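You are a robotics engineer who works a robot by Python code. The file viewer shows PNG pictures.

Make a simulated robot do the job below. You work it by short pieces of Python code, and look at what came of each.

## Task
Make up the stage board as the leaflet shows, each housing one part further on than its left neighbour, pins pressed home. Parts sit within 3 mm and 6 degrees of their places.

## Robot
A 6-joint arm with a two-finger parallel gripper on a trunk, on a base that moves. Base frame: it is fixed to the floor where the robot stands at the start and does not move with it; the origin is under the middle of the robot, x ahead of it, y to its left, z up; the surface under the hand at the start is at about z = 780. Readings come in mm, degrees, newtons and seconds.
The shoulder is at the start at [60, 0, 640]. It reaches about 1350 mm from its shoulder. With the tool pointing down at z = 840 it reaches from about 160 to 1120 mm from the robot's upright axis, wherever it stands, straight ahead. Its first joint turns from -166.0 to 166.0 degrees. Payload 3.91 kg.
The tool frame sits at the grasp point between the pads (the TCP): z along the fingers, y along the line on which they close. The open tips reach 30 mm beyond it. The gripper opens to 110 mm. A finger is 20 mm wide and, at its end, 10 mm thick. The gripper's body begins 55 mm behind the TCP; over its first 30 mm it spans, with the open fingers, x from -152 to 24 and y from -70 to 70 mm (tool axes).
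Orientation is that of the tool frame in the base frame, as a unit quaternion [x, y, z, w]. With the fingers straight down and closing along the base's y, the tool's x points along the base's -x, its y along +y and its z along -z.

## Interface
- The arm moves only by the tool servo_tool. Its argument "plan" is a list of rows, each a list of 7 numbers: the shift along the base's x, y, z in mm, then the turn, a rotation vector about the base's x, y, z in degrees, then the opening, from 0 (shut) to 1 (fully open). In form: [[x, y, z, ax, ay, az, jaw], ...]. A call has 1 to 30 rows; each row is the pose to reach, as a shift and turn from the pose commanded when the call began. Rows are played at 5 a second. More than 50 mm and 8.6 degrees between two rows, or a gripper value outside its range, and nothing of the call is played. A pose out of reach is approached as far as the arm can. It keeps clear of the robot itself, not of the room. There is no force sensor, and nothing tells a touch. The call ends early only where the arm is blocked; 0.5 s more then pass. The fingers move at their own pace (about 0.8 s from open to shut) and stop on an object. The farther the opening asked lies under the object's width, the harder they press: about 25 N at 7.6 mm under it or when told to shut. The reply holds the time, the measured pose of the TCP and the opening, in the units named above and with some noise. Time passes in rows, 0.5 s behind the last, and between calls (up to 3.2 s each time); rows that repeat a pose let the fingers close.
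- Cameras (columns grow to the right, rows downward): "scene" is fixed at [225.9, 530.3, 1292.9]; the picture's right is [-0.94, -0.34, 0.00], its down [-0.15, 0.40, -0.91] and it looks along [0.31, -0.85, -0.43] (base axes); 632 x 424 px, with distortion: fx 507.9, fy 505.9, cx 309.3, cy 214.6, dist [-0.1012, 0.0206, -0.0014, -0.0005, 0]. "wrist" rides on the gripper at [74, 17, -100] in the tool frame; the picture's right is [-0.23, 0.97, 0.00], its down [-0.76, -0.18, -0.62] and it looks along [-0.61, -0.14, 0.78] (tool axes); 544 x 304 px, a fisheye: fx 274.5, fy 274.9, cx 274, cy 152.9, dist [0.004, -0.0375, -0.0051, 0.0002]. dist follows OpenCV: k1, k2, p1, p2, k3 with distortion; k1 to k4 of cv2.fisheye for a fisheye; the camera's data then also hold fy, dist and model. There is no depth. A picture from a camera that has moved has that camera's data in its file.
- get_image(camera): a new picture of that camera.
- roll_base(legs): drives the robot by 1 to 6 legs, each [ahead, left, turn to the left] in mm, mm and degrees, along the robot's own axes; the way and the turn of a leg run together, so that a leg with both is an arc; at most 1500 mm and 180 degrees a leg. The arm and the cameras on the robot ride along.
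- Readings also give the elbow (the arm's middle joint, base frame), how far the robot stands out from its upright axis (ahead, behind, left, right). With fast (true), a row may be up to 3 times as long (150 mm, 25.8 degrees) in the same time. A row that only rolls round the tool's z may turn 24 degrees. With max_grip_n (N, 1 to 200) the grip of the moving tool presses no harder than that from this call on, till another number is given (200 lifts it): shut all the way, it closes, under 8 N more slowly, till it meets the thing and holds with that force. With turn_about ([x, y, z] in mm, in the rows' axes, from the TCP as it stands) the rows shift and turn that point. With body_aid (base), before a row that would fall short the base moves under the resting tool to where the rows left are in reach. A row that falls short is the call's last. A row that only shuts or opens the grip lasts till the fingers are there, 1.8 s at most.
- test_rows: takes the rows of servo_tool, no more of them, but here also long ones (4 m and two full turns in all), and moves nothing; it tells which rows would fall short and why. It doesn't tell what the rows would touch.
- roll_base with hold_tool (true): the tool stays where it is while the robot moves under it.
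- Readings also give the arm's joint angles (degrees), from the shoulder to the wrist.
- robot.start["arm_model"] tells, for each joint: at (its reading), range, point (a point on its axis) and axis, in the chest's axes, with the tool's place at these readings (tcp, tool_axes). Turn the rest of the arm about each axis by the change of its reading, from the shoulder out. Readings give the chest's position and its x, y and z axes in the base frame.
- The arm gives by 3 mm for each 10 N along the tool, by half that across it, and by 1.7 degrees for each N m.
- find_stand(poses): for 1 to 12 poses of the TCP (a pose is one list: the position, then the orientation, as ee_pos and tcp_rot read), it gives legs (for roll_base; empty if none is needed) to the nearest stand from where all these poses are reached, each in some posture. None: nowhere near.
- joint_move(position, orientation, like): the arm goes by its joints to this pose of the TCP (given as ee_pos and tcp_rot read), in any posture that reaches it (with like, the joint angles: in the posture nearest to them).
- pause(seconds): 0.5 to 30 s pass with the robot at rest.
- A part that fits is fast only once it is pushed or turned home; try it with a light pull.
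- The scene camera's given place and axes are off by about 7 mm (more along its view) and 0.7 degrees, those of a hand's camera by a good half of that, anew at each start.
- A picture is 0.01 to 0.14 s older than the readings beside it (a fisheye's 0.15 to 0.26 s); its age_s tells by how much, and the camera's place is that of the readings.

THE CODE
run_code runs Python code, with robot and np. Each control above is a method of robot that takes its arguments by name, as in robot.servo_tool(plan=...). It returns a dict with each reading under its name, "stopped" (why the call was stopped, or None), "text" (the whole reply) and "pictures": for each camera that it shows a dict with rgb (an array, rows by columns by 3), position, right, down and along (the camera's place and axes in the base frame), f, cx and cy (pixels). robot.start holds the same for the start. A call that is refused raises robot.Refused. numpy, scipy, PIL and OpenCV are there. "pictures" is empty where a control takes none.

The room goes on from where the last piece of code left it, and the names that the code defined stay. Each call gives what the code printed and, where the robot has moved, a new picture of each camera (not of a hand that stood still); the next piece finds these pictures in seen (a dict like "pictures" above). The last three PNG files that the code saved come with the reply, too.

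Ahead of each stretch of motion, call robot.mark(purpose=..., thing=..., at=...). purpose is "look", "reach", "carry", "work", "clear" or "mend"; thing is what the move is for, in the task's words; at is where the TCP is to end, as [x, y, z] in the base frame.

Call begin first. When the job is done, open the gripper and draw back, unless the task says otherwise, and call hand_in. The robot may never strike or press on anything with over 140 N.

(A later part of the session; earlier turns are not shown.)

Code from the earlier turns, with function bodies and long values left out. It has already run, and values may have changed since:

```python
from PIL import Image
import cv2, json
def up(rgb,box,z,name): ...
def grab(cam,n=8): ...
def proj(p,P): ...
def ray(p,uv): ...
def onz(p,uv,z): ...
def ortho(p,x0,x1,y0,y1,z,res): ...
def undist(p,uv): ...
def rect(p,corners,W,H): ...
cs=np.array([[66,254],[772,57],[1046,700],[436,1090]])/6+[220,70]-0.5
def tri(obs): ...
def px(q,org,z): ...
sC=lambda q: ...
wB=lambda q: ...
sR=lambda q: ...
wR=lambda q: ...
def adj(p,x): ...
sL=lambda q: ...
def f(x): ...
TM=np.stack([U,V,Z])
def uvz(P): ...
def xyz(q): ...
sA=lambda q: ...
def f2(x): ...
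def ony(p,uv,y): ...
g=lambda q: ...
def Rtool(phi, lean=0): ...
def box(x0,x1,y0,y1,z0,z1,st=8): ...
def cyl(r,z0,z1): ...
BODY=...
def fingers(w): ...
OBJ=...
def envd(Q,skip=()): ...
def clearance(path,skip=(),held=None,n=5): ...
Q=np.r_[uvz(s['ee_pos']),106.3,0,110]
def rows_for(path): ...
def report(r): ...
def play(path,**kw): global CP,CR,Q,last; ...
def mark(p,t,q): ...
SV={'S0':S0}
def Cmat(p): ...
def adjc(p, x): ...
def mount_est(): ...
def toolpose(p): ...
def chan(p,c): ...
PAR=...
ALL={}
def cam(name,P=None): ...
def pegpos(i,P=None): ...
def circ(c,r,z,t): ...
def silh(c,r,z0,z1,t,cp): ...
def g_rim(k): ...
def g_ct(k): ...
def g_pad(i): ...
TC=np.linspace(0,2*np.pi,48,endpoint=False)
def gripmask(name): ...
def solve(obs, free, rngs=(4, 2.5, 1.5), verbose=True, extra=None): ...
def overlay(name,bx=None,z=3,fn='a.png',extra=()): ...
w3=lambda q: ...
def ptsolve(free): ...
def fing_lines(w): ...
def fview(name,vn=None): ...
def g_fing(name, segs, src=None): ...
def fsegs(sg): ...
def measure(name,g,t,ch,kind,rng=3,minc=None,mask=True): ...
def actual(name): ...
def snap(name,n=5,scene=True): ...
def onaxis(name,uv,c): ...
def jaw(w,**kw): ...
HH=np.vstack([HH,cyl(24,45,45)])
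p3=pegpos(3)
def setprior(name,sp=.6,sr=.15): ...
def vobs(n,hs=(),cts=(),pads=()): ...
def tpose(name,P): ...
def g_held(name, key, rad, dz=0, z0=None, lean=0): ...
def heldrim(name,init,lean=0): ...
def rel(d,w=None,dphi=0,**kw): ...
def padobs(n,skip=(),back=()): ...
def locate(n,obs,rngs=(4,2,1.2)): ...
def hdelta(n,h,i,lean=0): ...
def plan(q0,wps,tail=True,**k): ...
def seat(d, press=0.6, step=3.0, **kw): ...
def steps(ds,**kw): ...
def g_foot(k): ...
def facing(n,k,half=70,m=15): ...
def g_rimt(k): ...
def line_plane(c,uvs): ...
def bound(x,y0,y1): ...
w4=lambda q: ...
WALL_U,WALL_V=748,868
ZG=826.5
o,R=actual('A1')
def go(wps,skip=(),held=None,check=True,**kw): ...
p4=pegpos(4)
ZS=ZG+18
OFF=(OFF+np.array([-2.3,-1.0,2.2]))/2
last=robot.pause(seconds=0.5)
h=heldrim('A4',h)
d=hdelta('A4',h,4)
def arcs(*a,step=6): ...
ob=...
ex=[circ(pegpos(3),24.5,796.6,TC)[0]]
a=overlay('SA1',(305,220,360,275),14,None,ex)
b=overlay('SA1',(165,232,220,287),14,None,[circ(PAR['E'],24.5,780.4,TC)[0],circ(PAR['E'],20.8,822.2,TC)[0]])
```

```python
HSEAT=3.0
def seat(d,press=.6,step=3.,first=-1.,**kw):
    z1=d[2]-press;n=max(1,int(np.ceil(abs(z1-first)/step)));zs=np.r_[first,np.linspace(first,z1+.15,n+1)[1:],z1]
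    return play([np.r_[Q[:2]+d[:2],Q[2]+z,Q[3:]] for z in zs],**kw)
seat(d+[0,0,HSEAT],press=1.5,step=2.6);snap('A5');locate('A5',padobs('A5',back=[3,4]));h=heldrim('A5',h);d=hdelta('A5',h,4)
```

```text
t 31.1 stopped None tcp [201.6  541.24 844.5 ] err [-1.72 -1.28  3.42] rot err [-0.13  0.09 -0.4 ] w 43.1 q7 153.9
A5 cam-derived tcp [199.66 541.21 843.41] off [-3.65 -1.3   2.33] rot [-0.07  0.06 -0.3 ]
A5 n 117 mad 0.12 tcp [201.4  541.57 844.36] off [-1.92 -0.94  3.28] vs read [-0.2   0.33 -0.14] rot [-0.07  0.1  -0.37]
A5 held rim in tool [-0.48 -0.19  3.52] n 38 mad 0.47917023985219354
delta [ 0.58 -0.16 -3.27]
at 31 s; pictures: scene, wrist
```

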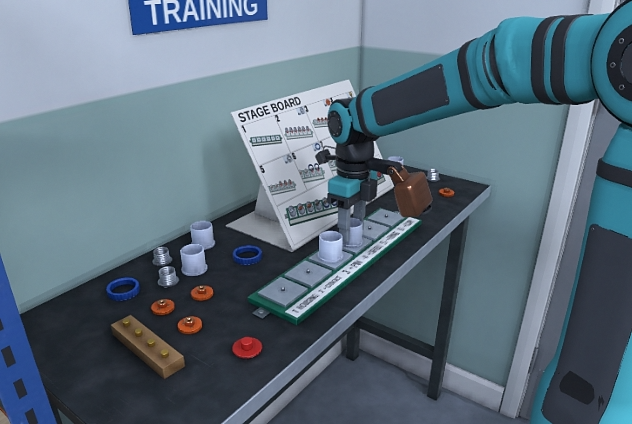

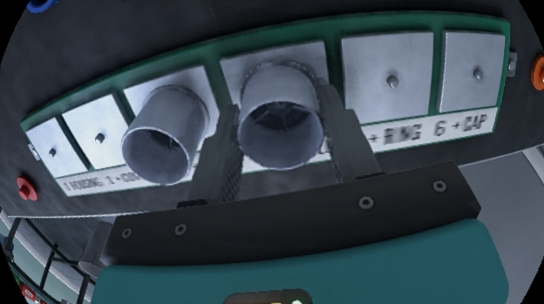

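```python
from scipy.ndimage import gaussian_filter
def orth(name,u0,u1,v0,v1,z,res=.7,ch='L',mask=False):
    us=np.arange(u0,u1,res);vs=np.arange(v1,v0,-res);A,B=np.meshgrid(us,vs);uv=proj(cam(name),xyz(np.stack([A.ravel(),B.ravel(),np.full(A.size,z)],1))).astype(np.float32)
    src=chan(ALL[name],ch) if ch else ALL[name]['rgb'];im=cv2.remap(src,uv[:,0].reshape(A.shape),uv[:,1].reshape(A.shape),cv2.INTER_CUBIC)
    if mask:
        gm=ALL[name].get('_gm');gm=gripmask(name) if gm is None else gm
        return im,cv2.remap(1-gm,uv[:,0].reshape(A.shape),uv[:,1].reshape(A.shape),cv2.INTER_NEAREST)
    return im
def ncc(n1,n2,bx,z):
    out=[];M=1
    for n in(n1,n2):
        im,m=orth(n,*bx,z,mask=True);rgb=orth(n,*bx,z,ch=None).astype(float);bad=(im>85)|(rgb[...,0]-rgb[...,2]>3)|(m==0)|(im<25)
        M=M*(cv2.dilate(bad.astype(np.uint8),np.ones((21,21)))==0);L=np.log(np.maximum(im,5));out.append(gaussian_filter(L,1.2)-gaussian_filter(L,5))
    a,b=out[0][M>0],out[1][M>0];return np.corrcoef(a,b)[0,1],len(a)
for n1,n2 in [('W3','A1'),('B1','A1'),('W2','W3'),('W2','A1')]:
    print(n1,n2,[(z,round(ncc(n1,n2,(470,650,435,600),z)[0],2)) for z in range(774,787,1)])
# front edge (bright line)
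PAR['edge']=np.array([428.,781,-0.25])
def g_edge(P,t,cp):
    X=np.stack([t,P['edge'][0]+(t-400)*np.radians(P['edge'][2]),np.full(len(t),P['edge'][1])],1);return X,np.tile([1.,0,0],(len(t),1)),np.tile([0,-1.,0],(len(t),1))
solve([(n,g_edge,np.arange(a,b,10.),'L','ridge',None) for n,a,b in [('W2',470,660),('W3',400,700),('A1',500,700),('A4',50,420),('B6',0,330),('W1',480,680)]],['edge'],rngs=(5,3,2))
for o,e in zip(solve.obs,solve.out):print(o[0],np.round(e,1))
```

```text
W3 A1 [(774, np.float64(0.33)), (775, np.float64(0.45)), (776, np.float64(0.58)), (777, np.float64(0.71)), (778, np.float64(0.81)), (779, np.float64(0.86)), (780, np.float64(0.85)), (781, np.float64(0.77)), (782, np.float64(0.65)), (783, np.float64(0.51)), (784, np.float64(0.39)), (785, np.float64(0.3)), (786, np.float64(0.22))]
B1 A1 [(774, np.float64(0.14)), (775, np.float64(0.25)), (776, np.float64(0.35)), (777, np.float64(0.46)), (778, np.float64(0.54)), (779, np.float64(0.58)), (780, np.float64(0.57)), (781, np.float64(0.51)), (782, np.float64(0.43)), (783, np.float64(0.33)), (784, np.float64(0.25)), (785, np.float64(0.18)), (786, np.float64(0.12))]
W2 W3 [(774, np.float64(0.06)), (775, np.float64(0.11)), (776, np.float64(0.17)), (777, np.float64(0.24)), (778, np.float64(0.29)), (779, np.float64(0.34)), (780, np.float64(0.35)), (781, np.float64(0.34)), (782, np.float64(0.31)), (783, np.float64(0.25)), (784, np.float64(0.2)), (785, np.float64(0.17)), (786, np.float64(0.17))]
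W2 A1 [(774, np.float64(0.05)), (775, np.float64(0.08)), (776, np.float64(0.12)), (777, np.float64(0.2)), (778, np.float64(0.32)), (779, np.float64(0.4)), (780, np.float64(0.42)), (781, np.float64(0.34)), (782, np.float64(0.24)), (783, np.float64(0.15)), (784, np.float64(0.11)), (785, np.float64(0.08)), (786, np.float64(0.05))]
n 73 mad px 0.1658675367717468
  edge [427.14 778.92  -0.25] +- [0.22 0.2  0.06]
W2 [ 0.1  0.1 -0.   0.1  0.1  0.1  0.1  0.   0.1 -0.1  0.   0.1  0.1  0.   0.1  0.   0.2 -0.1  0. ]
W3 [-0.  -0.   0.1  0.1  0.   0.1  0.1  0.   0.  -0.1 -0.1 -0.2 -0.4 -0.2 -0.2  0.3  0. ]
A1 [-0.1  0.   0.   0.1 -0.1  0.1 -0.1  0.2  0.   0.  -0.1  0.  -0.1  0.1]
A4 [-0.1 -0.1 -0.1 -0.1]
B6 [-0.2]
W1 [-0.   0.1 -0.  -0.   0.1  0.   0.   0.   0.  -0.2  0.  -0.1 -0.1 -0.1 -0.2 -0.2 -0.1 -0.1]
at 31 s; pictures: none, as the robot has not moved
```

```python
ZTAB=779.5
def envd(Q,skip=()):
    d={'rwall':WALL_U-Q[:,0],'bwall':WALL_V-Q[:,1],'table':np.where(Q[:,1]>415,Q[:,2]-ZTAB,np.hypot(415-Q[:,1],np.maximum(0,Q[:,2]-ZTAB)))}
    w=np.array([0,np.sin(np.radians(30.1)),np.cos(np.radians(30.1))]);n=np.array([0,w[2],-w[1]]);q=Q-[116,623,780]
    a=q[:,0];b=q@w;c=q@n
    d['leaf']=np.sqrt(np.maximum(0,np.maximum(-a,a-428))**2+np.maximum(0,np.maximum(-b,b-305))**2+np.maximum(0,np.maximum(-c,c-10))**2)
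    def bx(lo,hi): return np.linalg.norm(np.maximum(0,np.maximum(np.array(lo)-Q,Q-np.array(hi))),axis=1)
    if 'board' not in skip:d['board']=bx([-58,475,780],[390,582,797])
    if 'block' not in skip:d['block']=bx([-272,540,780],[-222,690,808])
    for k,(u,v,r,zt) in OBJ.items():
        if k in skip: continue
        d[k]=np.hypot(np.maximum(0,np.hypot(Q[:,0]-u,Q[:,1]-v)-r),np.maximum(0,Q[:,2]-zt))
    return {k:x.min() for k,x in d.items() if k not in skip}
def release(w,up_=1.0):
    q0=Q.copy();return play([np.r_[q0[:2],q0[2]+up_,q0[3:5],w]]*1+[np.r_[q0[:2],q0[2]+up_,q0[3:5],w]]*0)
def rest(name,**k):
    global last
    last=robot.pause(seconds=0.5);return snap(name,**k)
mark('clear','housing',[*p4,895]);steps([[0,0,1,36],[0,0,1,55]])
OBJ['P4']=(*p4,22,841);OBJ['P3']=(*p3,22,841);OBJ['s1']=(659,569,18,808)
OFF=np.array([-2.5,-1.4,2.2]);c=PAR['C'];mark('reach','housing',[*c,ZG])
go([[*(Q[:2]+OFF[:2]),897,-88,0,55],[590,580,892,-90,0,58],[*c,880,-90,0,58],[*c,866,-90,0,58]],check=3,vend=8);snap('C1')
locate('C1',vobs('C1','C',['c2','c1'],[]));overlay('C1')
```

```text
t 31.9 stopped None tcp [201.37 540.23 844.5 ] err [-1.94 -2.28  2.42] rot err [-0.26  0.19  0.29] w 55.3 q7 153.3
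18 rows; clear [((4.7, 0), ('fing', 'P4')), ((10.7, 0), ('fing', 'P3')), ((14.9, 17), ('fing', 'C'))]
t 35.8 stopped None tcp [634.41 672.28 864.8 ] err [-2.36 -2.28  1.  ] rot err [-0.15  0.21 -0.03] w 58.2 q7 133.2
C1 cam-derived tcp [633.95 672.15 865.44] off [-2.82 -2.41  1.64] rot [-0.19  0.27  0.15]
C1 n 49 mad 0.14 tcp [634.35 670.63 867.06] off [-2.42 -3.94  3.26] vs read [-0.06 -1.65  2.26] rot [-0.4   0.26  0.09]
at 36 s; pictures: scene, wrist, a.png
```

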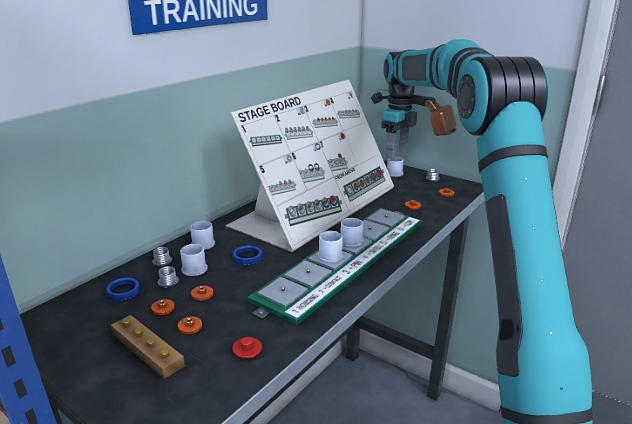

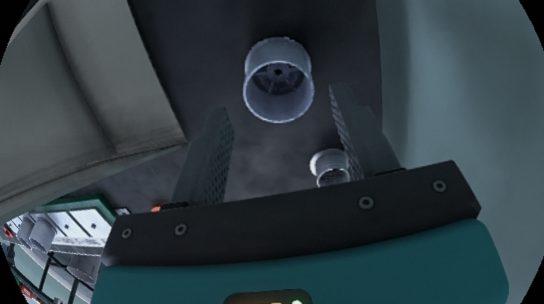

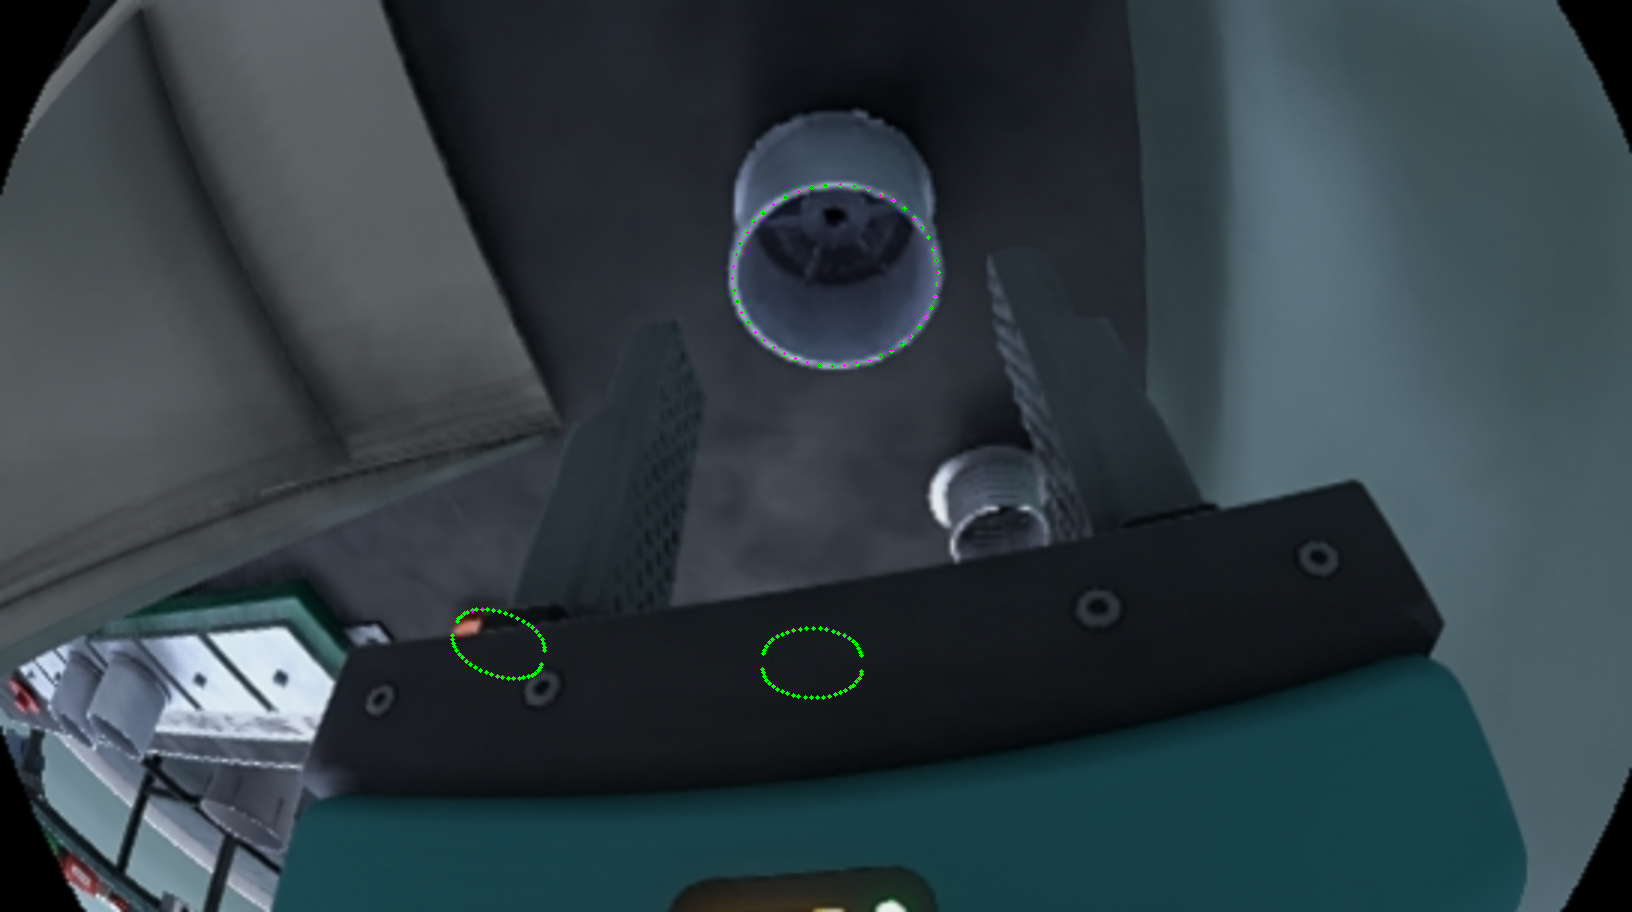

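```python
OFF=np.array([-2.4,-3.2,1.8])
go([[*c,ZG,-90,0,56]],skip=['C'],vend=8,tail=False);jaw(36);snap('C2',scene=False);h=heldrim('C2',[0,0,4])
del OBJ['C'];p5=pegpos(5);mark('carry','housing',[*p5,ZS])
OFF=np.array([-1.7,-1.2,1.9])
go([[*c,ZG+42,-90,0,36],[590,575,ZG+44,-90,0,36],[*p5+[30,0],ZG+42,-90,0,36],[*p5,ZS+10,-90,0,36]],held=HH,check=-1,vend=8,tail=False);rest('C3')
locate('C3',padobs('C3',back=[3,4,5],skip=[1]));h=heldrim('C3',h);d=hdelta('C3',h,5)
```

```text
4 rows; clear [((17.0, 3), ('fing', 'table')), ((20.3, 3), ('body', 'leaf')), ((43.7, 1), ('body', 'rwall'))]
t 37.1 stopped None tcp [634.03 673.94 826.4 ] err [-2.64 -2.42  1.7 ] rot err [-0.13  0.1  -0.03] w 56.2 q7 133.3
t 37.6 stopped None tcp [633.99 674.45 826.2 ] err [-2.68 -1.91  1.5 ] rot err [-0.24  0.08 -0.03] w 43.4 q7 133.4
C2 cam-derived tcp [632.67 675.12 826.67] off [-4.   -1.25  1.97] rot [-0.16  0.17 -0.01]
C2 held rim in tool [-0.72 -0.19  4.73] n 40 mad 0.21762568194398815
15 rows; clear [((12.5, 14), ('held', 'board')), ((13.3, 0), ('held', 'table')), ((18.2, 14), ('fing', 'P4'))]
t 41.0 stopped None tcp [272.62 539.92 854.8 ] err [-2.79 -1.84  2.2 ] rot err [-0.24  0.08 -0.03] w 42.9 q7 148.9
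C3 cam-derived tcp [271.65 539.77 854.85] off [-3.76 -1.98  2.25] rot [-0.23  0.14  0.08]
C3 n 65 mad 0.13 tcp [272.93 539.82 855.38] off [-2.48 -1.93  2.78] vs read [ 0.19 -0.03  0.58] rot [-0.22  0.18 -0.07]
C3 held rim in tool [-0.59 -0.15  4.62] n 42 mad 0.27813709838016276
delta [  1.08   1.5  -13.2 ]
at 42 s; pictures: scene, wrist
```

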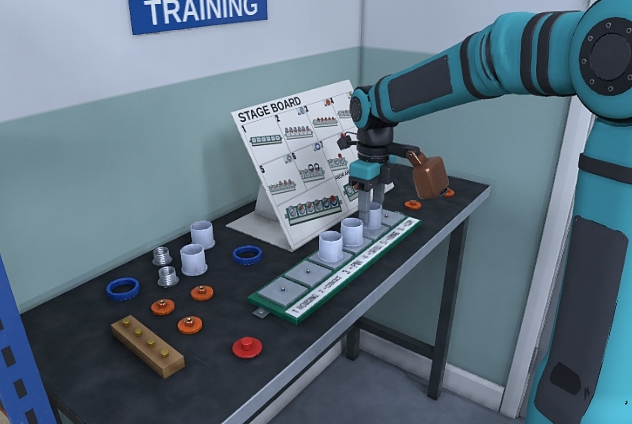

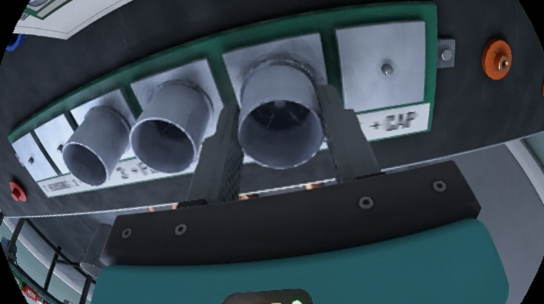

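```python
seat(d+[0,0,HSEAT],press=1.5,step=2.6);snap('C4');locate('C4',padobs('C4',back=[3,4,5],skip=[1]));h=heldrim('C4',h);d=hdelta('C4',h,5)
```

```text
t 43.0 stopped None tcp [274.06 541.07 844.4 ] err [-2.43 -2.19  3.5 ] rot err [-0.24  0.08  0.09] w 42.9 q7 148.8
C4 cam-derived tcp [272.56 541.41 845.49] off [-3.93 -1.85  4.59] rot [-0.2   0.05  0.04]
C4 n 62 mad 0.17 tcp [274.2  541.91 845.23] off [-2.29 -1.35  4.33] vs read [0.14 0.84 0.83] rot [-0.16  0.11 -0.04]
C4 held rim in tool [-0.65 -0.19  4.61] n 37 mad 0.3583075609881577
delta [-0.22 -0.57 -3.05]
at 43 s; pictures: scene, wrist
```

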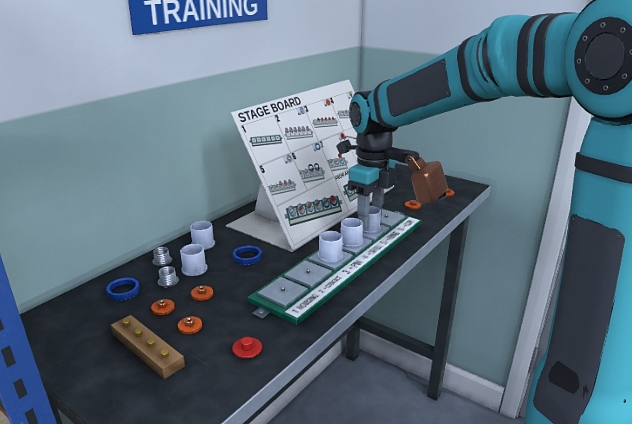

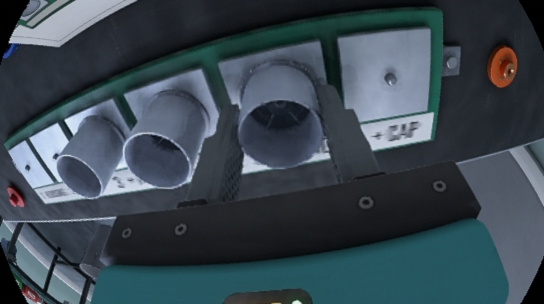

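```python
print(uvz(onz(cam('W2'),w3((1582,188)),822.2)),uvz(onz(cam('W0'),px((733,808),(0,0),4),822.2)))
D=np.array([646.,803]);OBJ['D']=(*D,22,823);OBJ['P5']=(*p5,22,841)
BODY['cam']=np.vstack([box(58,84,-2,38,-128,-92),box(70,97,-2,38,-122,-104)]);BODY['dev']=np.vstack([box(-163,-105,-50,50,-125,-58),box(-135,-105,-50,50,-70,-45)])
def tcp_for(c,z,phi,lean,depth):
    R=TM@Rtool(phi,lean);return np.r_[c,z]-R@[0,0,depth]
gD=tcp_for(D,810,-90,20,15);print(gD)
OFF=np.array([-2.4,-2.5,1.9])
q0=Q.copy();q0[2]+=1;q0[5]=55
W=[[*(Q[:2]+OFF[:2]),897,-90,0,55],[610,575,895,-90,5,58],[640,720,890,-90,20,58],[*(gD+[0,0,55]),-90,20,58],[*(gD+[0,0,42]),-90,20,58]]
pa=plan(q0,[np.r_[np.array(w[:3])-OFF,w[3:]] for w in W],vend=8);pb=pa.copy();pb[:,:3]+=OFF
print(len(pa),clearance(pb[3:],n=6));print(clearance([np.r_[gD,-90,20,58]],skip=['D']))
print(robot.test_rows(plan=rows_for(list(pa)+[np.r_[gD,-90,20,58],np.r_[gD+[0,0,50],-90,20,58],[610,575,880,-90,20,36],[346,535,842,-90,20,36]]))['text'])
```

```text
[[647.33 803.84 822.2 ]] [[643.34 806.45 822.2 ]]
[646.   797.87 824.1 ]
19 [((13.6, 15), ('fing', 'D')), ((14.6, 15), ('cam', 'bwall')), ((26.9, 10), ('body', 'leaf')), ((30.9, 0), ('fing', 'P5')), ((32.0, 14), ('body', 'rwall')), ((41.8, 8), ('fing', 'leaf'))]
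[((13.0, 0), ('fing', 'table')), ((14.6, 0), ('cam', 'bwall')), ((32.0, 0), ('body', 'rwall')), ((40.7, 0), ('dev', 'table')), ((40.8, 0), ('dev', 's1'))]
every row is in reach
at 43 s; pictures: scene, wrist
```

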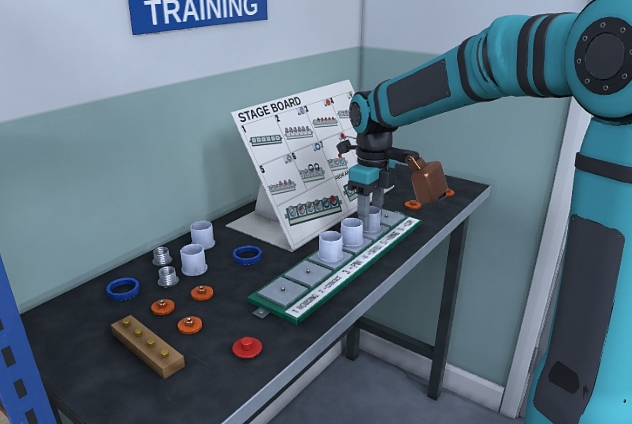

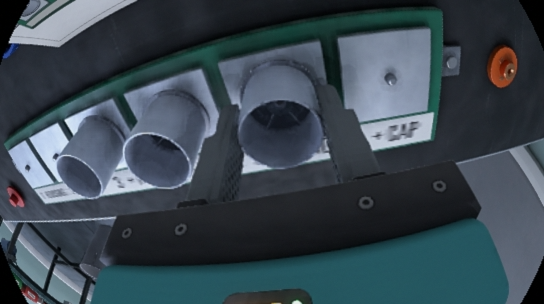

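```python
mark('clear','housing',[*p5,897]);steps([[0,0,1,36],[0,0,1,55]])
mark('reach','housing',gD)
go([[*(Q[:2]+OFF[:2]),897,-90,0,55],[610,575,895,-90,5,58],[640,700,890,-90,18,58],[645,765,876,-90,20,58]],check=3,vend=8);snap('D1')
setprior('D1');PAR['D']=D.copy();solve(vobs('D1','D'),['D'],rngs=(6,3,1.5))
overlay('D1');up(SV['D1']['rgb'],(330,30,500,200),6,'b.png')
```

```text
t 44.1 stopped None tcp [274.41 541.27 844.1 ] err [-2.08 -1.98  2.2 ] rot err [-0.26  0.19  0.09] w 55.2 q7 148.8
19 rows; clear [((5.2, 0), ('fing', 'P5')), ((11.3, 0), ('fing', 'P4')), ((27.8, 0), ('fing', 'board'))]
t 48.2 stopped None tcp [645.34 766.02 874.9 ] err [-2.06 -1.48  0.8 ] rot err [-0.24  0.12  0.21] w 58.2 q7 129.7
D1 cam-derived tcp [645.53 766.24 874.74] off [-1.87 -1.26  0.64] rot [-0.31  0.01  0.1 ]
n 48 mad px 0.4818382705135185
  D [647.75 806.07] +- [0.09 0.08]
at 48 s; pictures: scene, wrist, a.png, b.png
```

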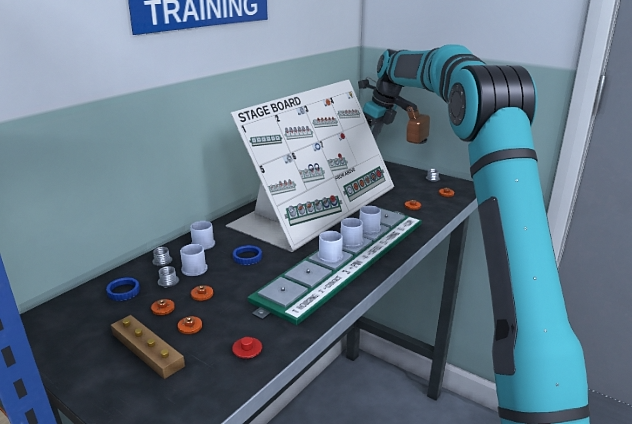

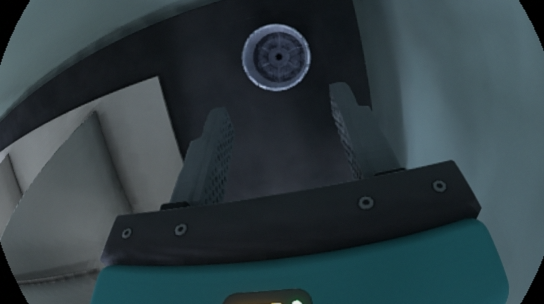

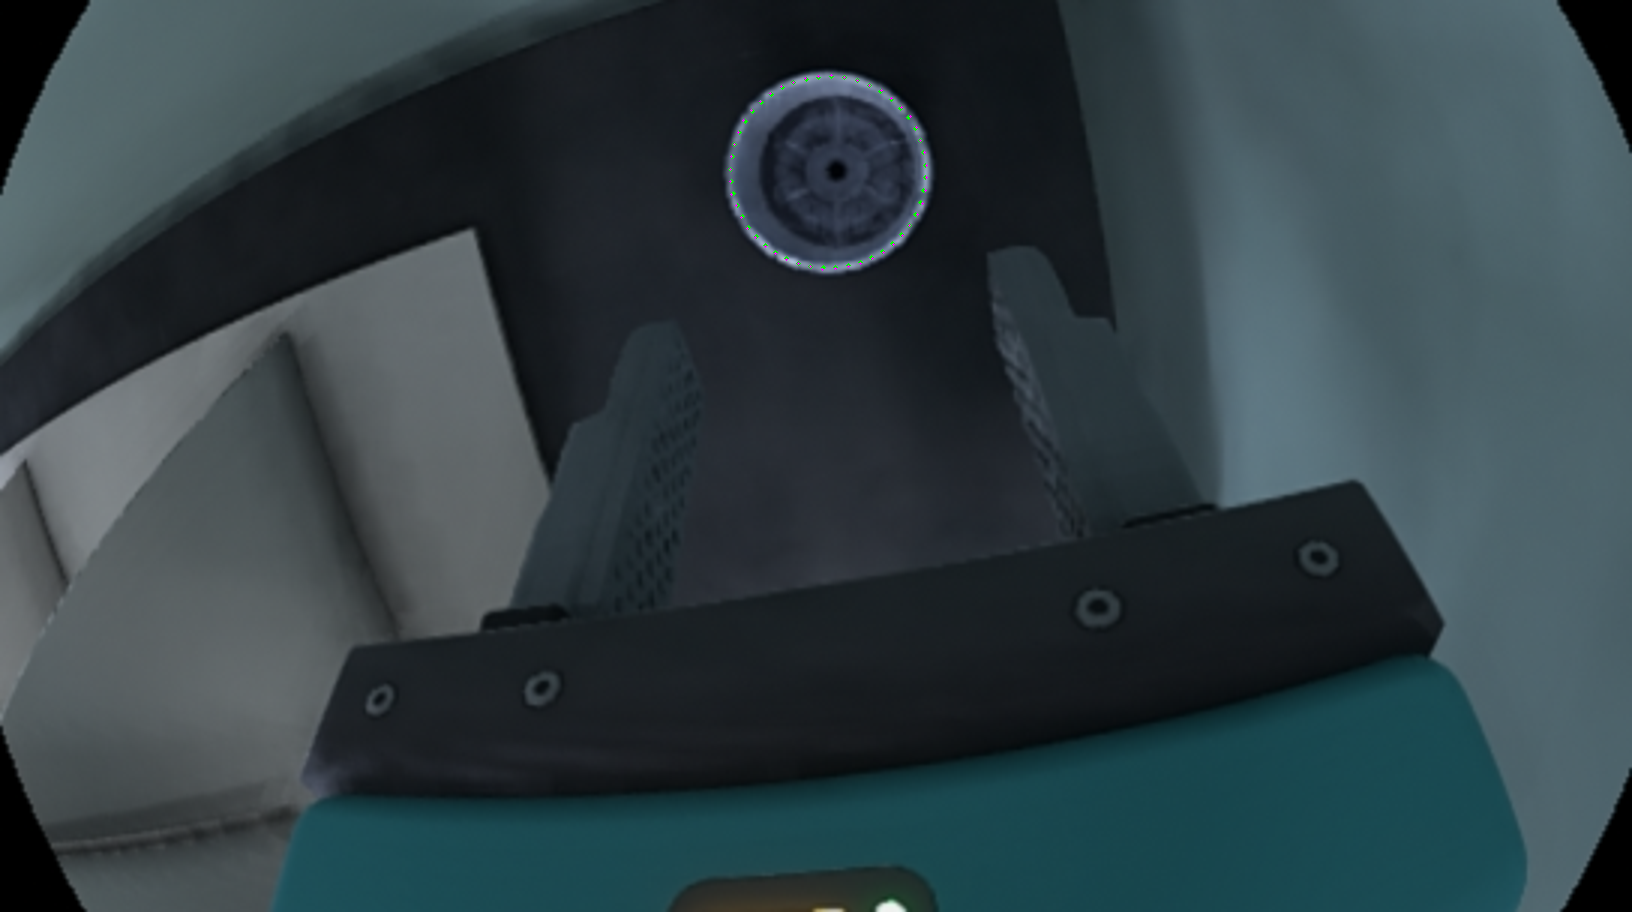

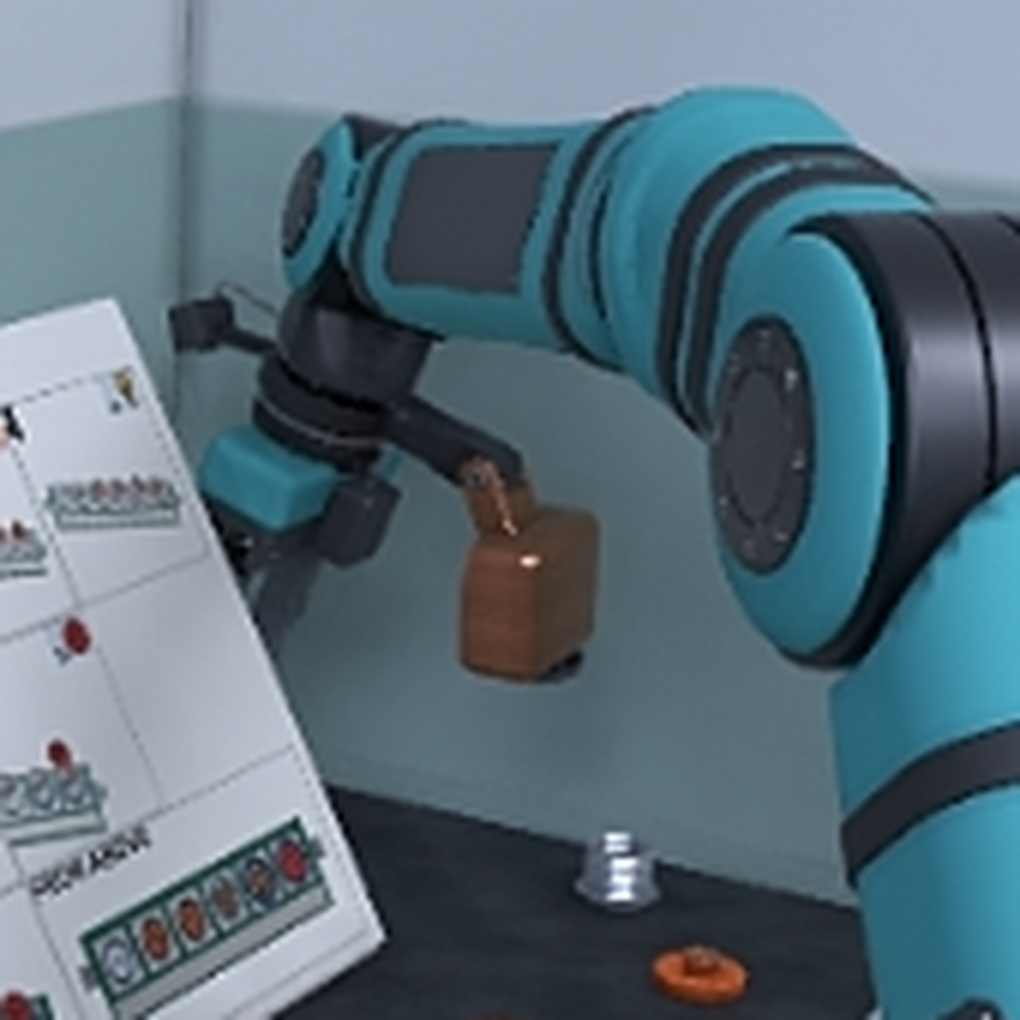

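```python
print('back edge',uvz(onz(cam('D1'),[w3((650,3)),w3((350,117)),w3((100,277))],ZTAB)),'leaf base',uvz(onz(cam('D1'),[w3((475,228)),w3((288,332))],783)))
D=PAR['D'].copy();OBJ['D']=(*D,22,823);gD=tcp_for(D,810,-90,20,15);OFF=np.array([-2.0,-1.5,1.2])
mark('reach','housing',gD)
go([[gD[0],gD[1]-14,858,-90,20,58],[*gD,-90,20,56]],skip=['D'],vend=8,tail=False);jaw(36);snap('D2',scene=False)
h=heldrim('D2',(TM@Rtool(-90,20)).T@(np.r_[D,822.2]-gD),lean=20)
del OBJ['D'];p6=pegpos(6);g6=tcp_for(p6,828,-90,20,15);mark('carry','housing',g6)
Rl=(TM@Rtool(-90,20));HD=(HH*[1,1,-1]+[0,0,45]+np.r_[D,ZTAB]-gD)@Rl
OFF=np.array([-2.3,-1.7,2.2])
go([[*(gD+[0,-8,52]),-90,20,36],[625,580,885,-90,20,36],[*(g6+[35,0,40]),-90,20,36],[*(g6+[0,0,10]),-90,20,36]],held=HD,check=-1,vend=8,tail=False);rest('D3')
locate('D3',padobs('D3',back=[3,4,5,6],skip=[1,2])+vobs('D3','',['c1']));h=heldrim('D3',h,lean=20);d=hdelta('D3',h,6,lean=20)
locate('D3',padobs('D3',back=[3,4,5,6],skip=[1,2])+vobs('D3','',['c1']));overlay('D3')
```

```text
back edge [[608.69 864.68 779.5 ]
 [506.22 866.28 779.5 ]
 [345.69 864.87 779.5 ]] leaf base [[543.65 817.4  783.  ]
 [460.76 807.39 783.  ]]
5 rows; clear [((11.5, 4), ('cam', 'bwall')), ((13.0, 4), ('fing', 'table')), ((30.2, 4), ('body', 'rwall'))]
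t 49.8 stopped None tcp [649.01 802.3  825.6 ] err [-0.74 -0.14  2.7 ] rot err [-0.17  0.49  0.16] w 56.2 q7 130.3
t 50.3 stopped None tcp [649.53 801.94 825.7 ] err [-0.22 -0.51  2.8 ] rot err [-0.18  0.51  0.05] w 42.8 q7 130.3
D2 cam-derived tcp [647.86 800.88 824.29] off [-1.89 -1.56  1.39] rot [-0.14  0.49  0.16]
D2 held rim in tool [ 2.9  -0.32  4.3 ] n 37 mad 0.46188835916743026
17 rows; clear [((10.5, 16), ('held', 'board')), ((12.2, 0), ('held', 'table')), ((13.4, 0), ('cam', 'bwall'))]
t 54.1 stopped None tcp [346.3  533.44 852.6 ] err [-1.71 -3.38  2.7 ] rot err [-0.12  0.13  0.21] w 42.7 q7 128.8
D3 cam-derived tcp [346.9  534.93 851.7 ] off [-1.12 -1.88  1.81] rot [-0.03  0.13 -0.02]
D3 n 73 mad 0.25 tcp [347.1  533.87 852.05] off [-0.91 -2.95  2.16] vs read [ 0.63  0.28 -0.65] rot [-0.09  0.13  0.12]
D3 held rim in tool [ 3.56 -0.3   3.5 ] n 32 mad 0.4700280107781311
delta [ -0.98   1.9  -12.41]
D3 n 73 mad 0.30 tcp [347.1  533.87 852.04] off [-0.91 -2.95  2.14] vs read [ 0.64  0.28 -0.66] rot [-0.09  0.13  0.12]
at 55 s; pictures: scene, wrist, a.png
```

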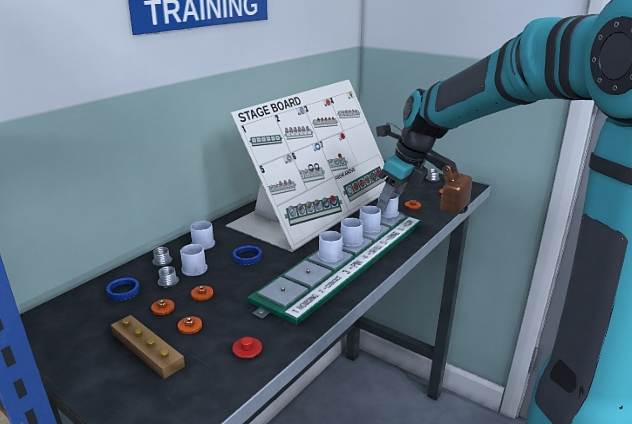

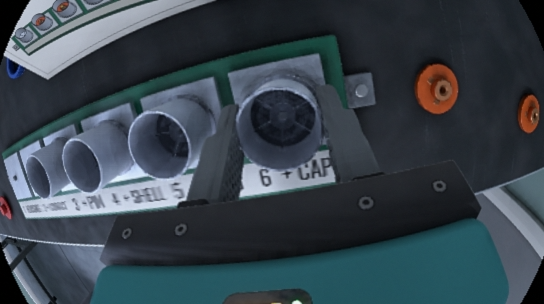

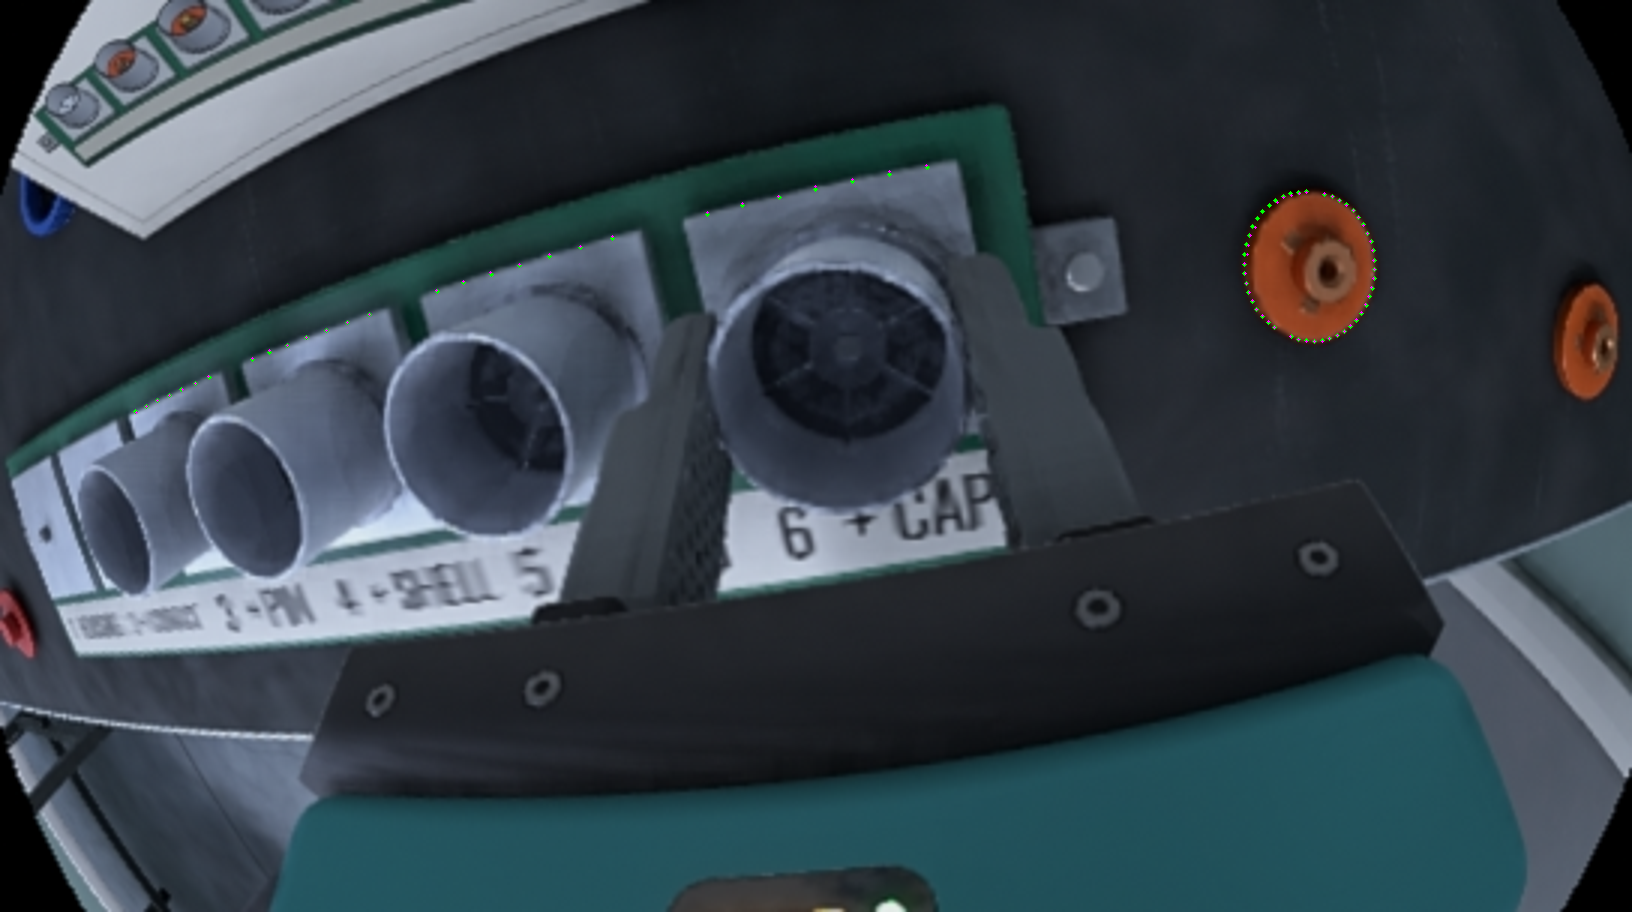

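```python
def padside(n,i,side,a,b,m=5): return (n,g_pad(i),side+np.linspace(a,b,m),'R','out','bp'+n)
def padtop(n,ids,fr=.3):
    o=[]
    for i in ids: o+=[padside(n,i,1,.08,.92,8),padside(n,i,0,1-fr,.95,3),padside(n,i,2,.05,fr,3)]
    return o
ob=padtop('D3',[3,4,5,6],.25)+[padside('D3',5,0,.4,.7)]+vobs('D3','',['c1','c2'])
locate('D3',ob)
PAR['h']=h.copy();solve([('D3',g_held('D3','h',lambda P:P['hs'][0],lean=20),arcs((20,200),step=5),'L','ridge',None,False)],['h'],rngs=(2,1.2));print(solve.out)
h2=PAR['h'].copy();d=hdelta('D3',h2,6,lean=20)
o,R=actual('D3');M=R@(TM@Rtool(0,20)).T;c0=o+R@h2
ex=[circ((0,0),2.6,-42.8+dz,TC[::3])[0]@M.T+c0 for dz in(7,)]+[circ((0,0),20.8,0,TC)[0]@M.T+c0,circ(p6,2.5,801.5,TC[::3])[0]]
overlay('D3',(225,65,335,180),10,'a.png',ex)
o,R=actual('D2');M=R@(TM@Rtool(0,20)).T;c0=o+R@h2
overlay('D2',(225,65,335,180),10,'b.png',[circ((0,0),2.6,-42.8+dz,TC[::3])[0]@M.T+c0 for dz in(7,)]+[circ((0,0),20.8,0,TC)[0]@M.T+c0])
```

```text
D3 n 117 mad 0.36 tcp [346.94 533.79 852.28] off [-1.08 -3.02  2.38] vs read [ 0.47  0.21 -0.42] rot [-0.06  0.17  0.12]
n 23 mad px 0.4265326781366789
  h [ 3.85 -0.29  2.63] +- [0.42 0.11 0.77]
[array([ 0.55, -0.2 , -0.83,  0.03,  0.52,  0.18, -0.08, -0.1 , -0.36, -0.12, -0.13,  0.36,  0.6 , -0.29, -0.3 ,  0.19,  0.56,  0.55,  0.17, -0.08, -0.34,
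       -0.34,  0.16])]
delta [ -0.8    1.98 -13.55]
at 55 s; pictures: a.png, b.png
```

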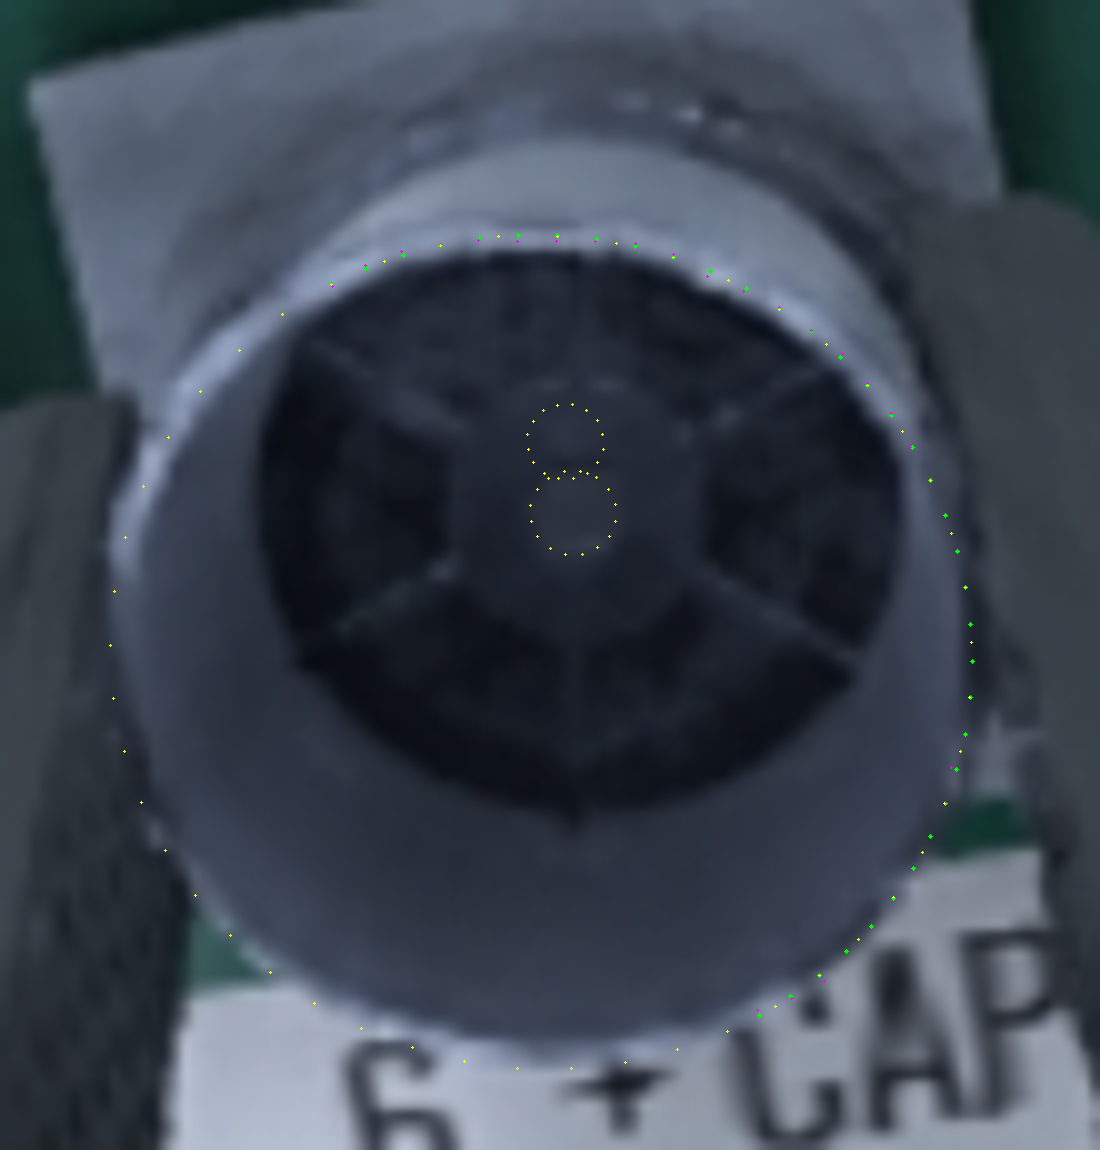

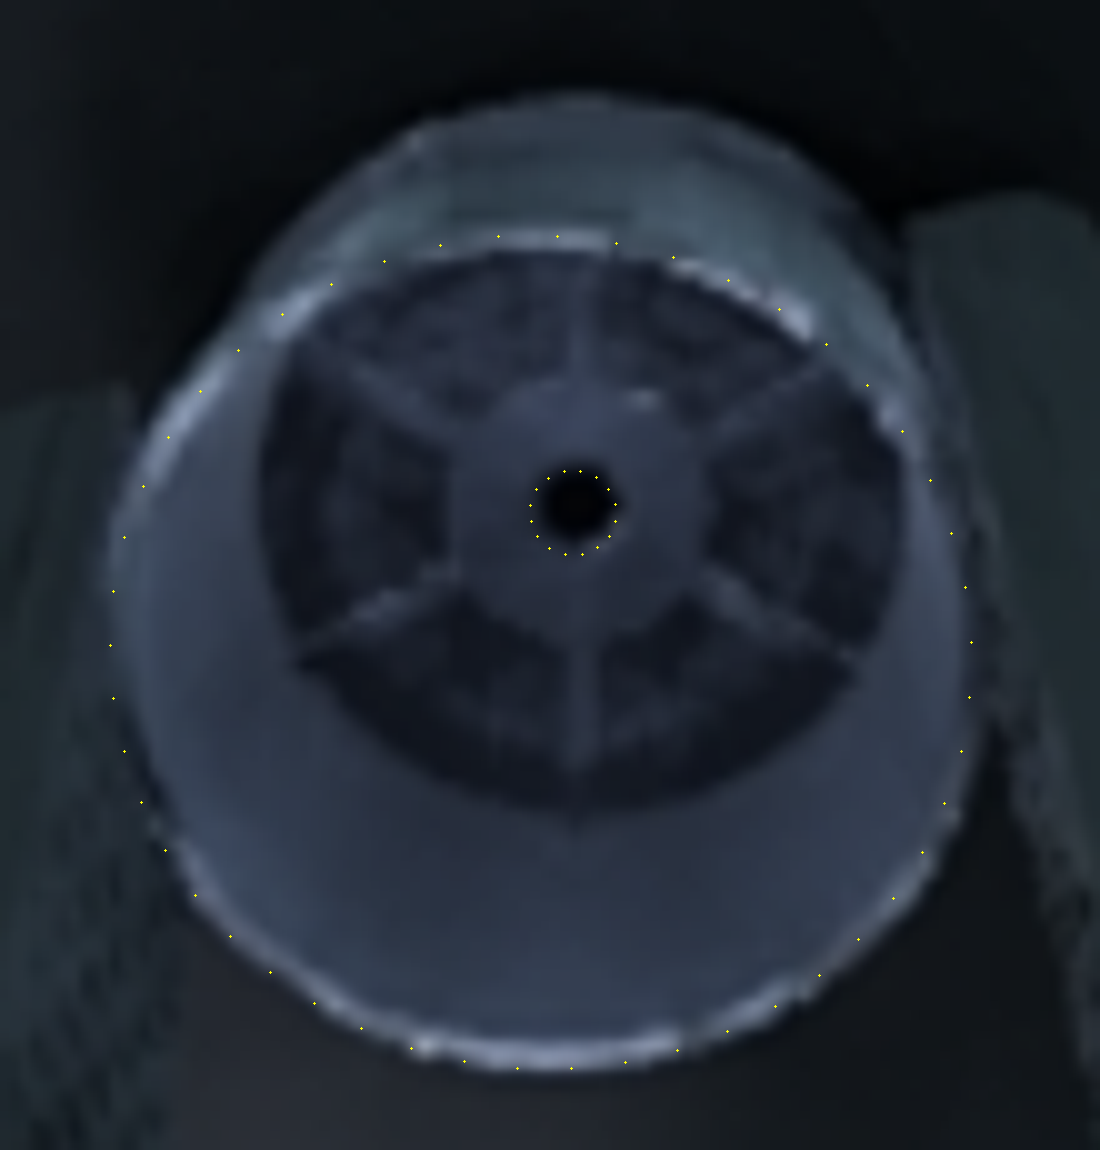

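```python
h=heldrim('D2',[2.9,-.3,4.3],lean=20);d=hdelta('D3',h,6,lean=20)
seat(d+[0,0,HSEAT],press=1.5,step=2.6);snap('D4');locate('D4',padtop('D4',[3,4,5,6],.25)+vobs('D4','',['c1','c2']));d=hdelta('D4',h,6,lean=20)
up(ALL['D4']['rgb'],(225,65,335,180),8,'a.png')
```

```text
D2 held rim in tool [ 2.96 -0.21  4.19] n 36 mad 0.4032121831990738
delta [ -0.87   2.28 -11.78]
t 56.0 stopped None tcp [345.09 537.56 842.2 ] err [-2.05 -1.53  2.58] rot err [-0.13  0.15  0.1 ] w 42.7 q7 128.8
D4 cam-derived tcp [344.03 536.75 842.42] off [-3.11 -2.34  2.8 ] rot [-0.03  0.19  0.14]
D4 n 111 mad 0.34 tcp [345.86 536.49 843.45] off [-1.29 -2.61  3.83] vs read [ 0.76 -1.08  1.25] rot [-0.07  0.11  0.09]
delta [ 0.16 -0.4  -2.95]
at 56 s; pictures: scene, wrist, a.png
```

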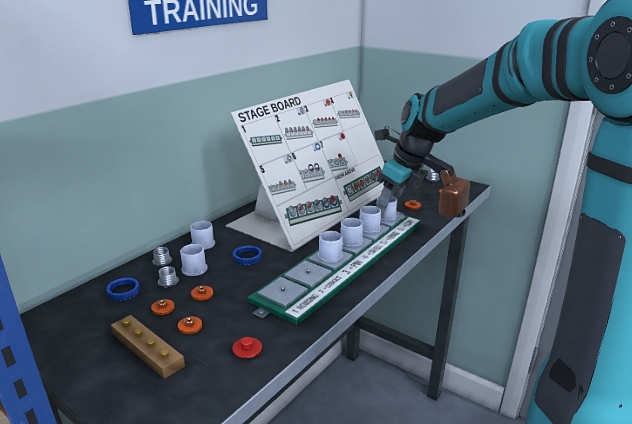

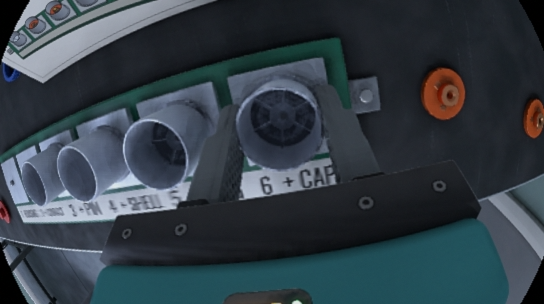

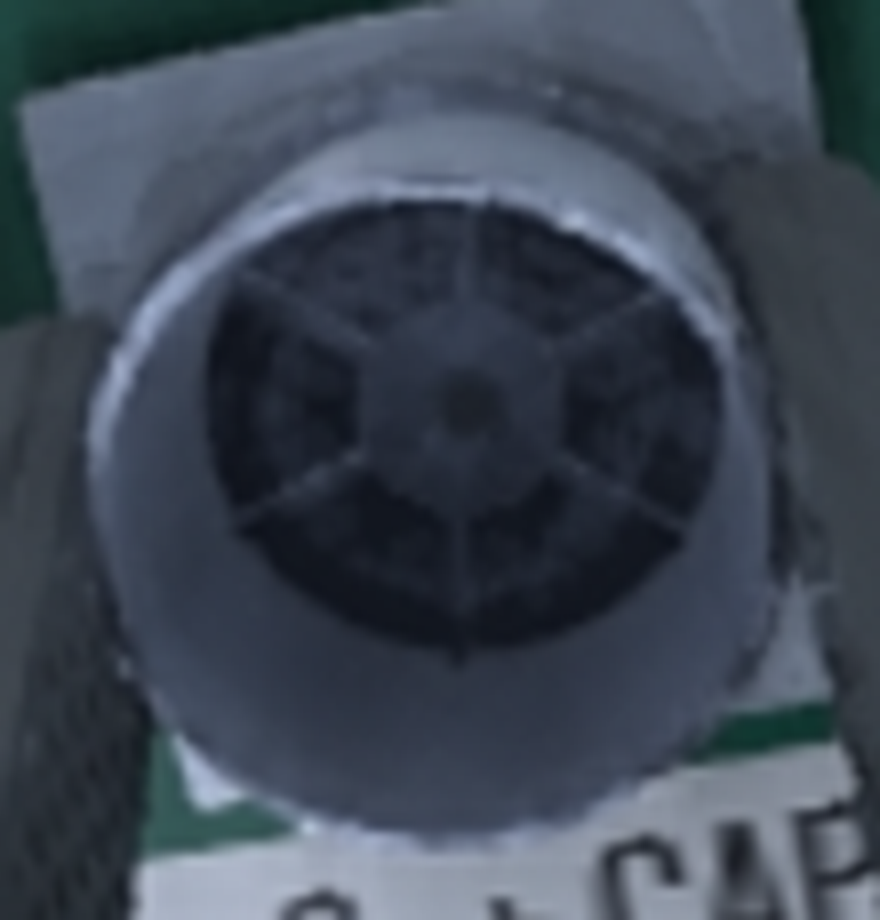

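```python
print('leaf left corner',uvz(onz(cam('D3'),w3((145,238)),783)),tri([(cam('D3'),w3((145,238))),(cam('S0'),cs[3])]),uvz(tri([(cam('D3'),w3((145,238))),(cam('S0'),cs[3])])[0]))
def edges_box(x0,x1,y0,y1,z0,z1):
    P=box(x0,x1,y0,y1,z0,z1,4);k=((P[:,0]==x0)|(P[:,0]==x1)).astype(int)+((P[:,1]==y0)|(P[:,1]==y1))+((P[:,2]==z0)|(P[:,2]==z1));return P[k>=2]
ims=[]
for n in('W2','B6','D4'):
    o,R=actual(n);X=np.vstack([edges_box(-163,-105,-50,50,-125,-48),edges_box(58,97,-2,38,-128,-92)])@R.T+o
    c0=proj(cam('S'+n),xyz(o+R@[-30,0,-70]))[0].astype(int);bx=(c0[0]-75,c0[1]-60,c0[0]+75,c0[1]+60)
    solve.obs=[];ims.append(overlay('S'+n,bx,4,None,[X]))
Image.fromarray(np.hstack(ims)).save('a.png')
E=PAR['E'];F=PAR['F'];gE=tcp_for(E,810,-75,10,15);gF=tcp_for(F,810,-85,20,15);p1,p2=pegpos(1),pegpos(2)
for q in ([*gE,-75,10,58],[*gF,-85,20,58],[*gF,-86,20,58],[*tcp_for(p1,828,-78,20,15),-78,20,58],[*tcp_for(p2,828,-75,10,15),-75,10,58]):
    print(np.array(q),robot.test_rows(plan=rows_for([np.array(q)]))['text'],clearance([np.array(q)],skip=['E','F'],n=3))
```

```text
leaf left corner [[120.3  627.71 783.  ]] (array([ 569.24, -290.84,  782.32]), [0.08847653657333263, 0.088476536573287]) [119.38 627.99 782.32]
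[-41.88 737.19 824.77 -75.    10.    58.  ] every row is in reach [((12.1, 0), ('fing', 's2')), ((14.0, 0), ('fing', 'table')), ((36.8, 0), ('fing', 's3'))]
[ 35.8  795.28 824.1  -85.    20.    58.  ] every row is in reach [((13.0, 0), ('fing', 'table')), ((14.0, 0), ('cam', 'bwall')), ((17.4, 0), ('dev', 'leaf'))]
[ 35.8  795.28 824.1  -86.    20.    58.  ] every row is in reach [((13.0, 0), ('fing', 'table')), ((14.6, 0), ('cam', 'bwall')), ((20.1, 0), ('dev', 'leaf'))]
[-13.22 536.78 842.1  -78.    20.    58.  ] every row is in reach [((13.5, 0), ('fing', 'board')), ((31.0, 0), ('fing', 'table')), ((59.1, 0), ('dev', 'table'))]
[ 58.39 538.97 842.77 -75.    10.    58.  ] every row is in reach [((4.0, 0), ('fing', 'P3')), ((14.5, 0), ('fing', 'board')), ((32.0, 0), ('fing', 'table'))]
at 56 s; pictures: scene, wrist, a.png
```

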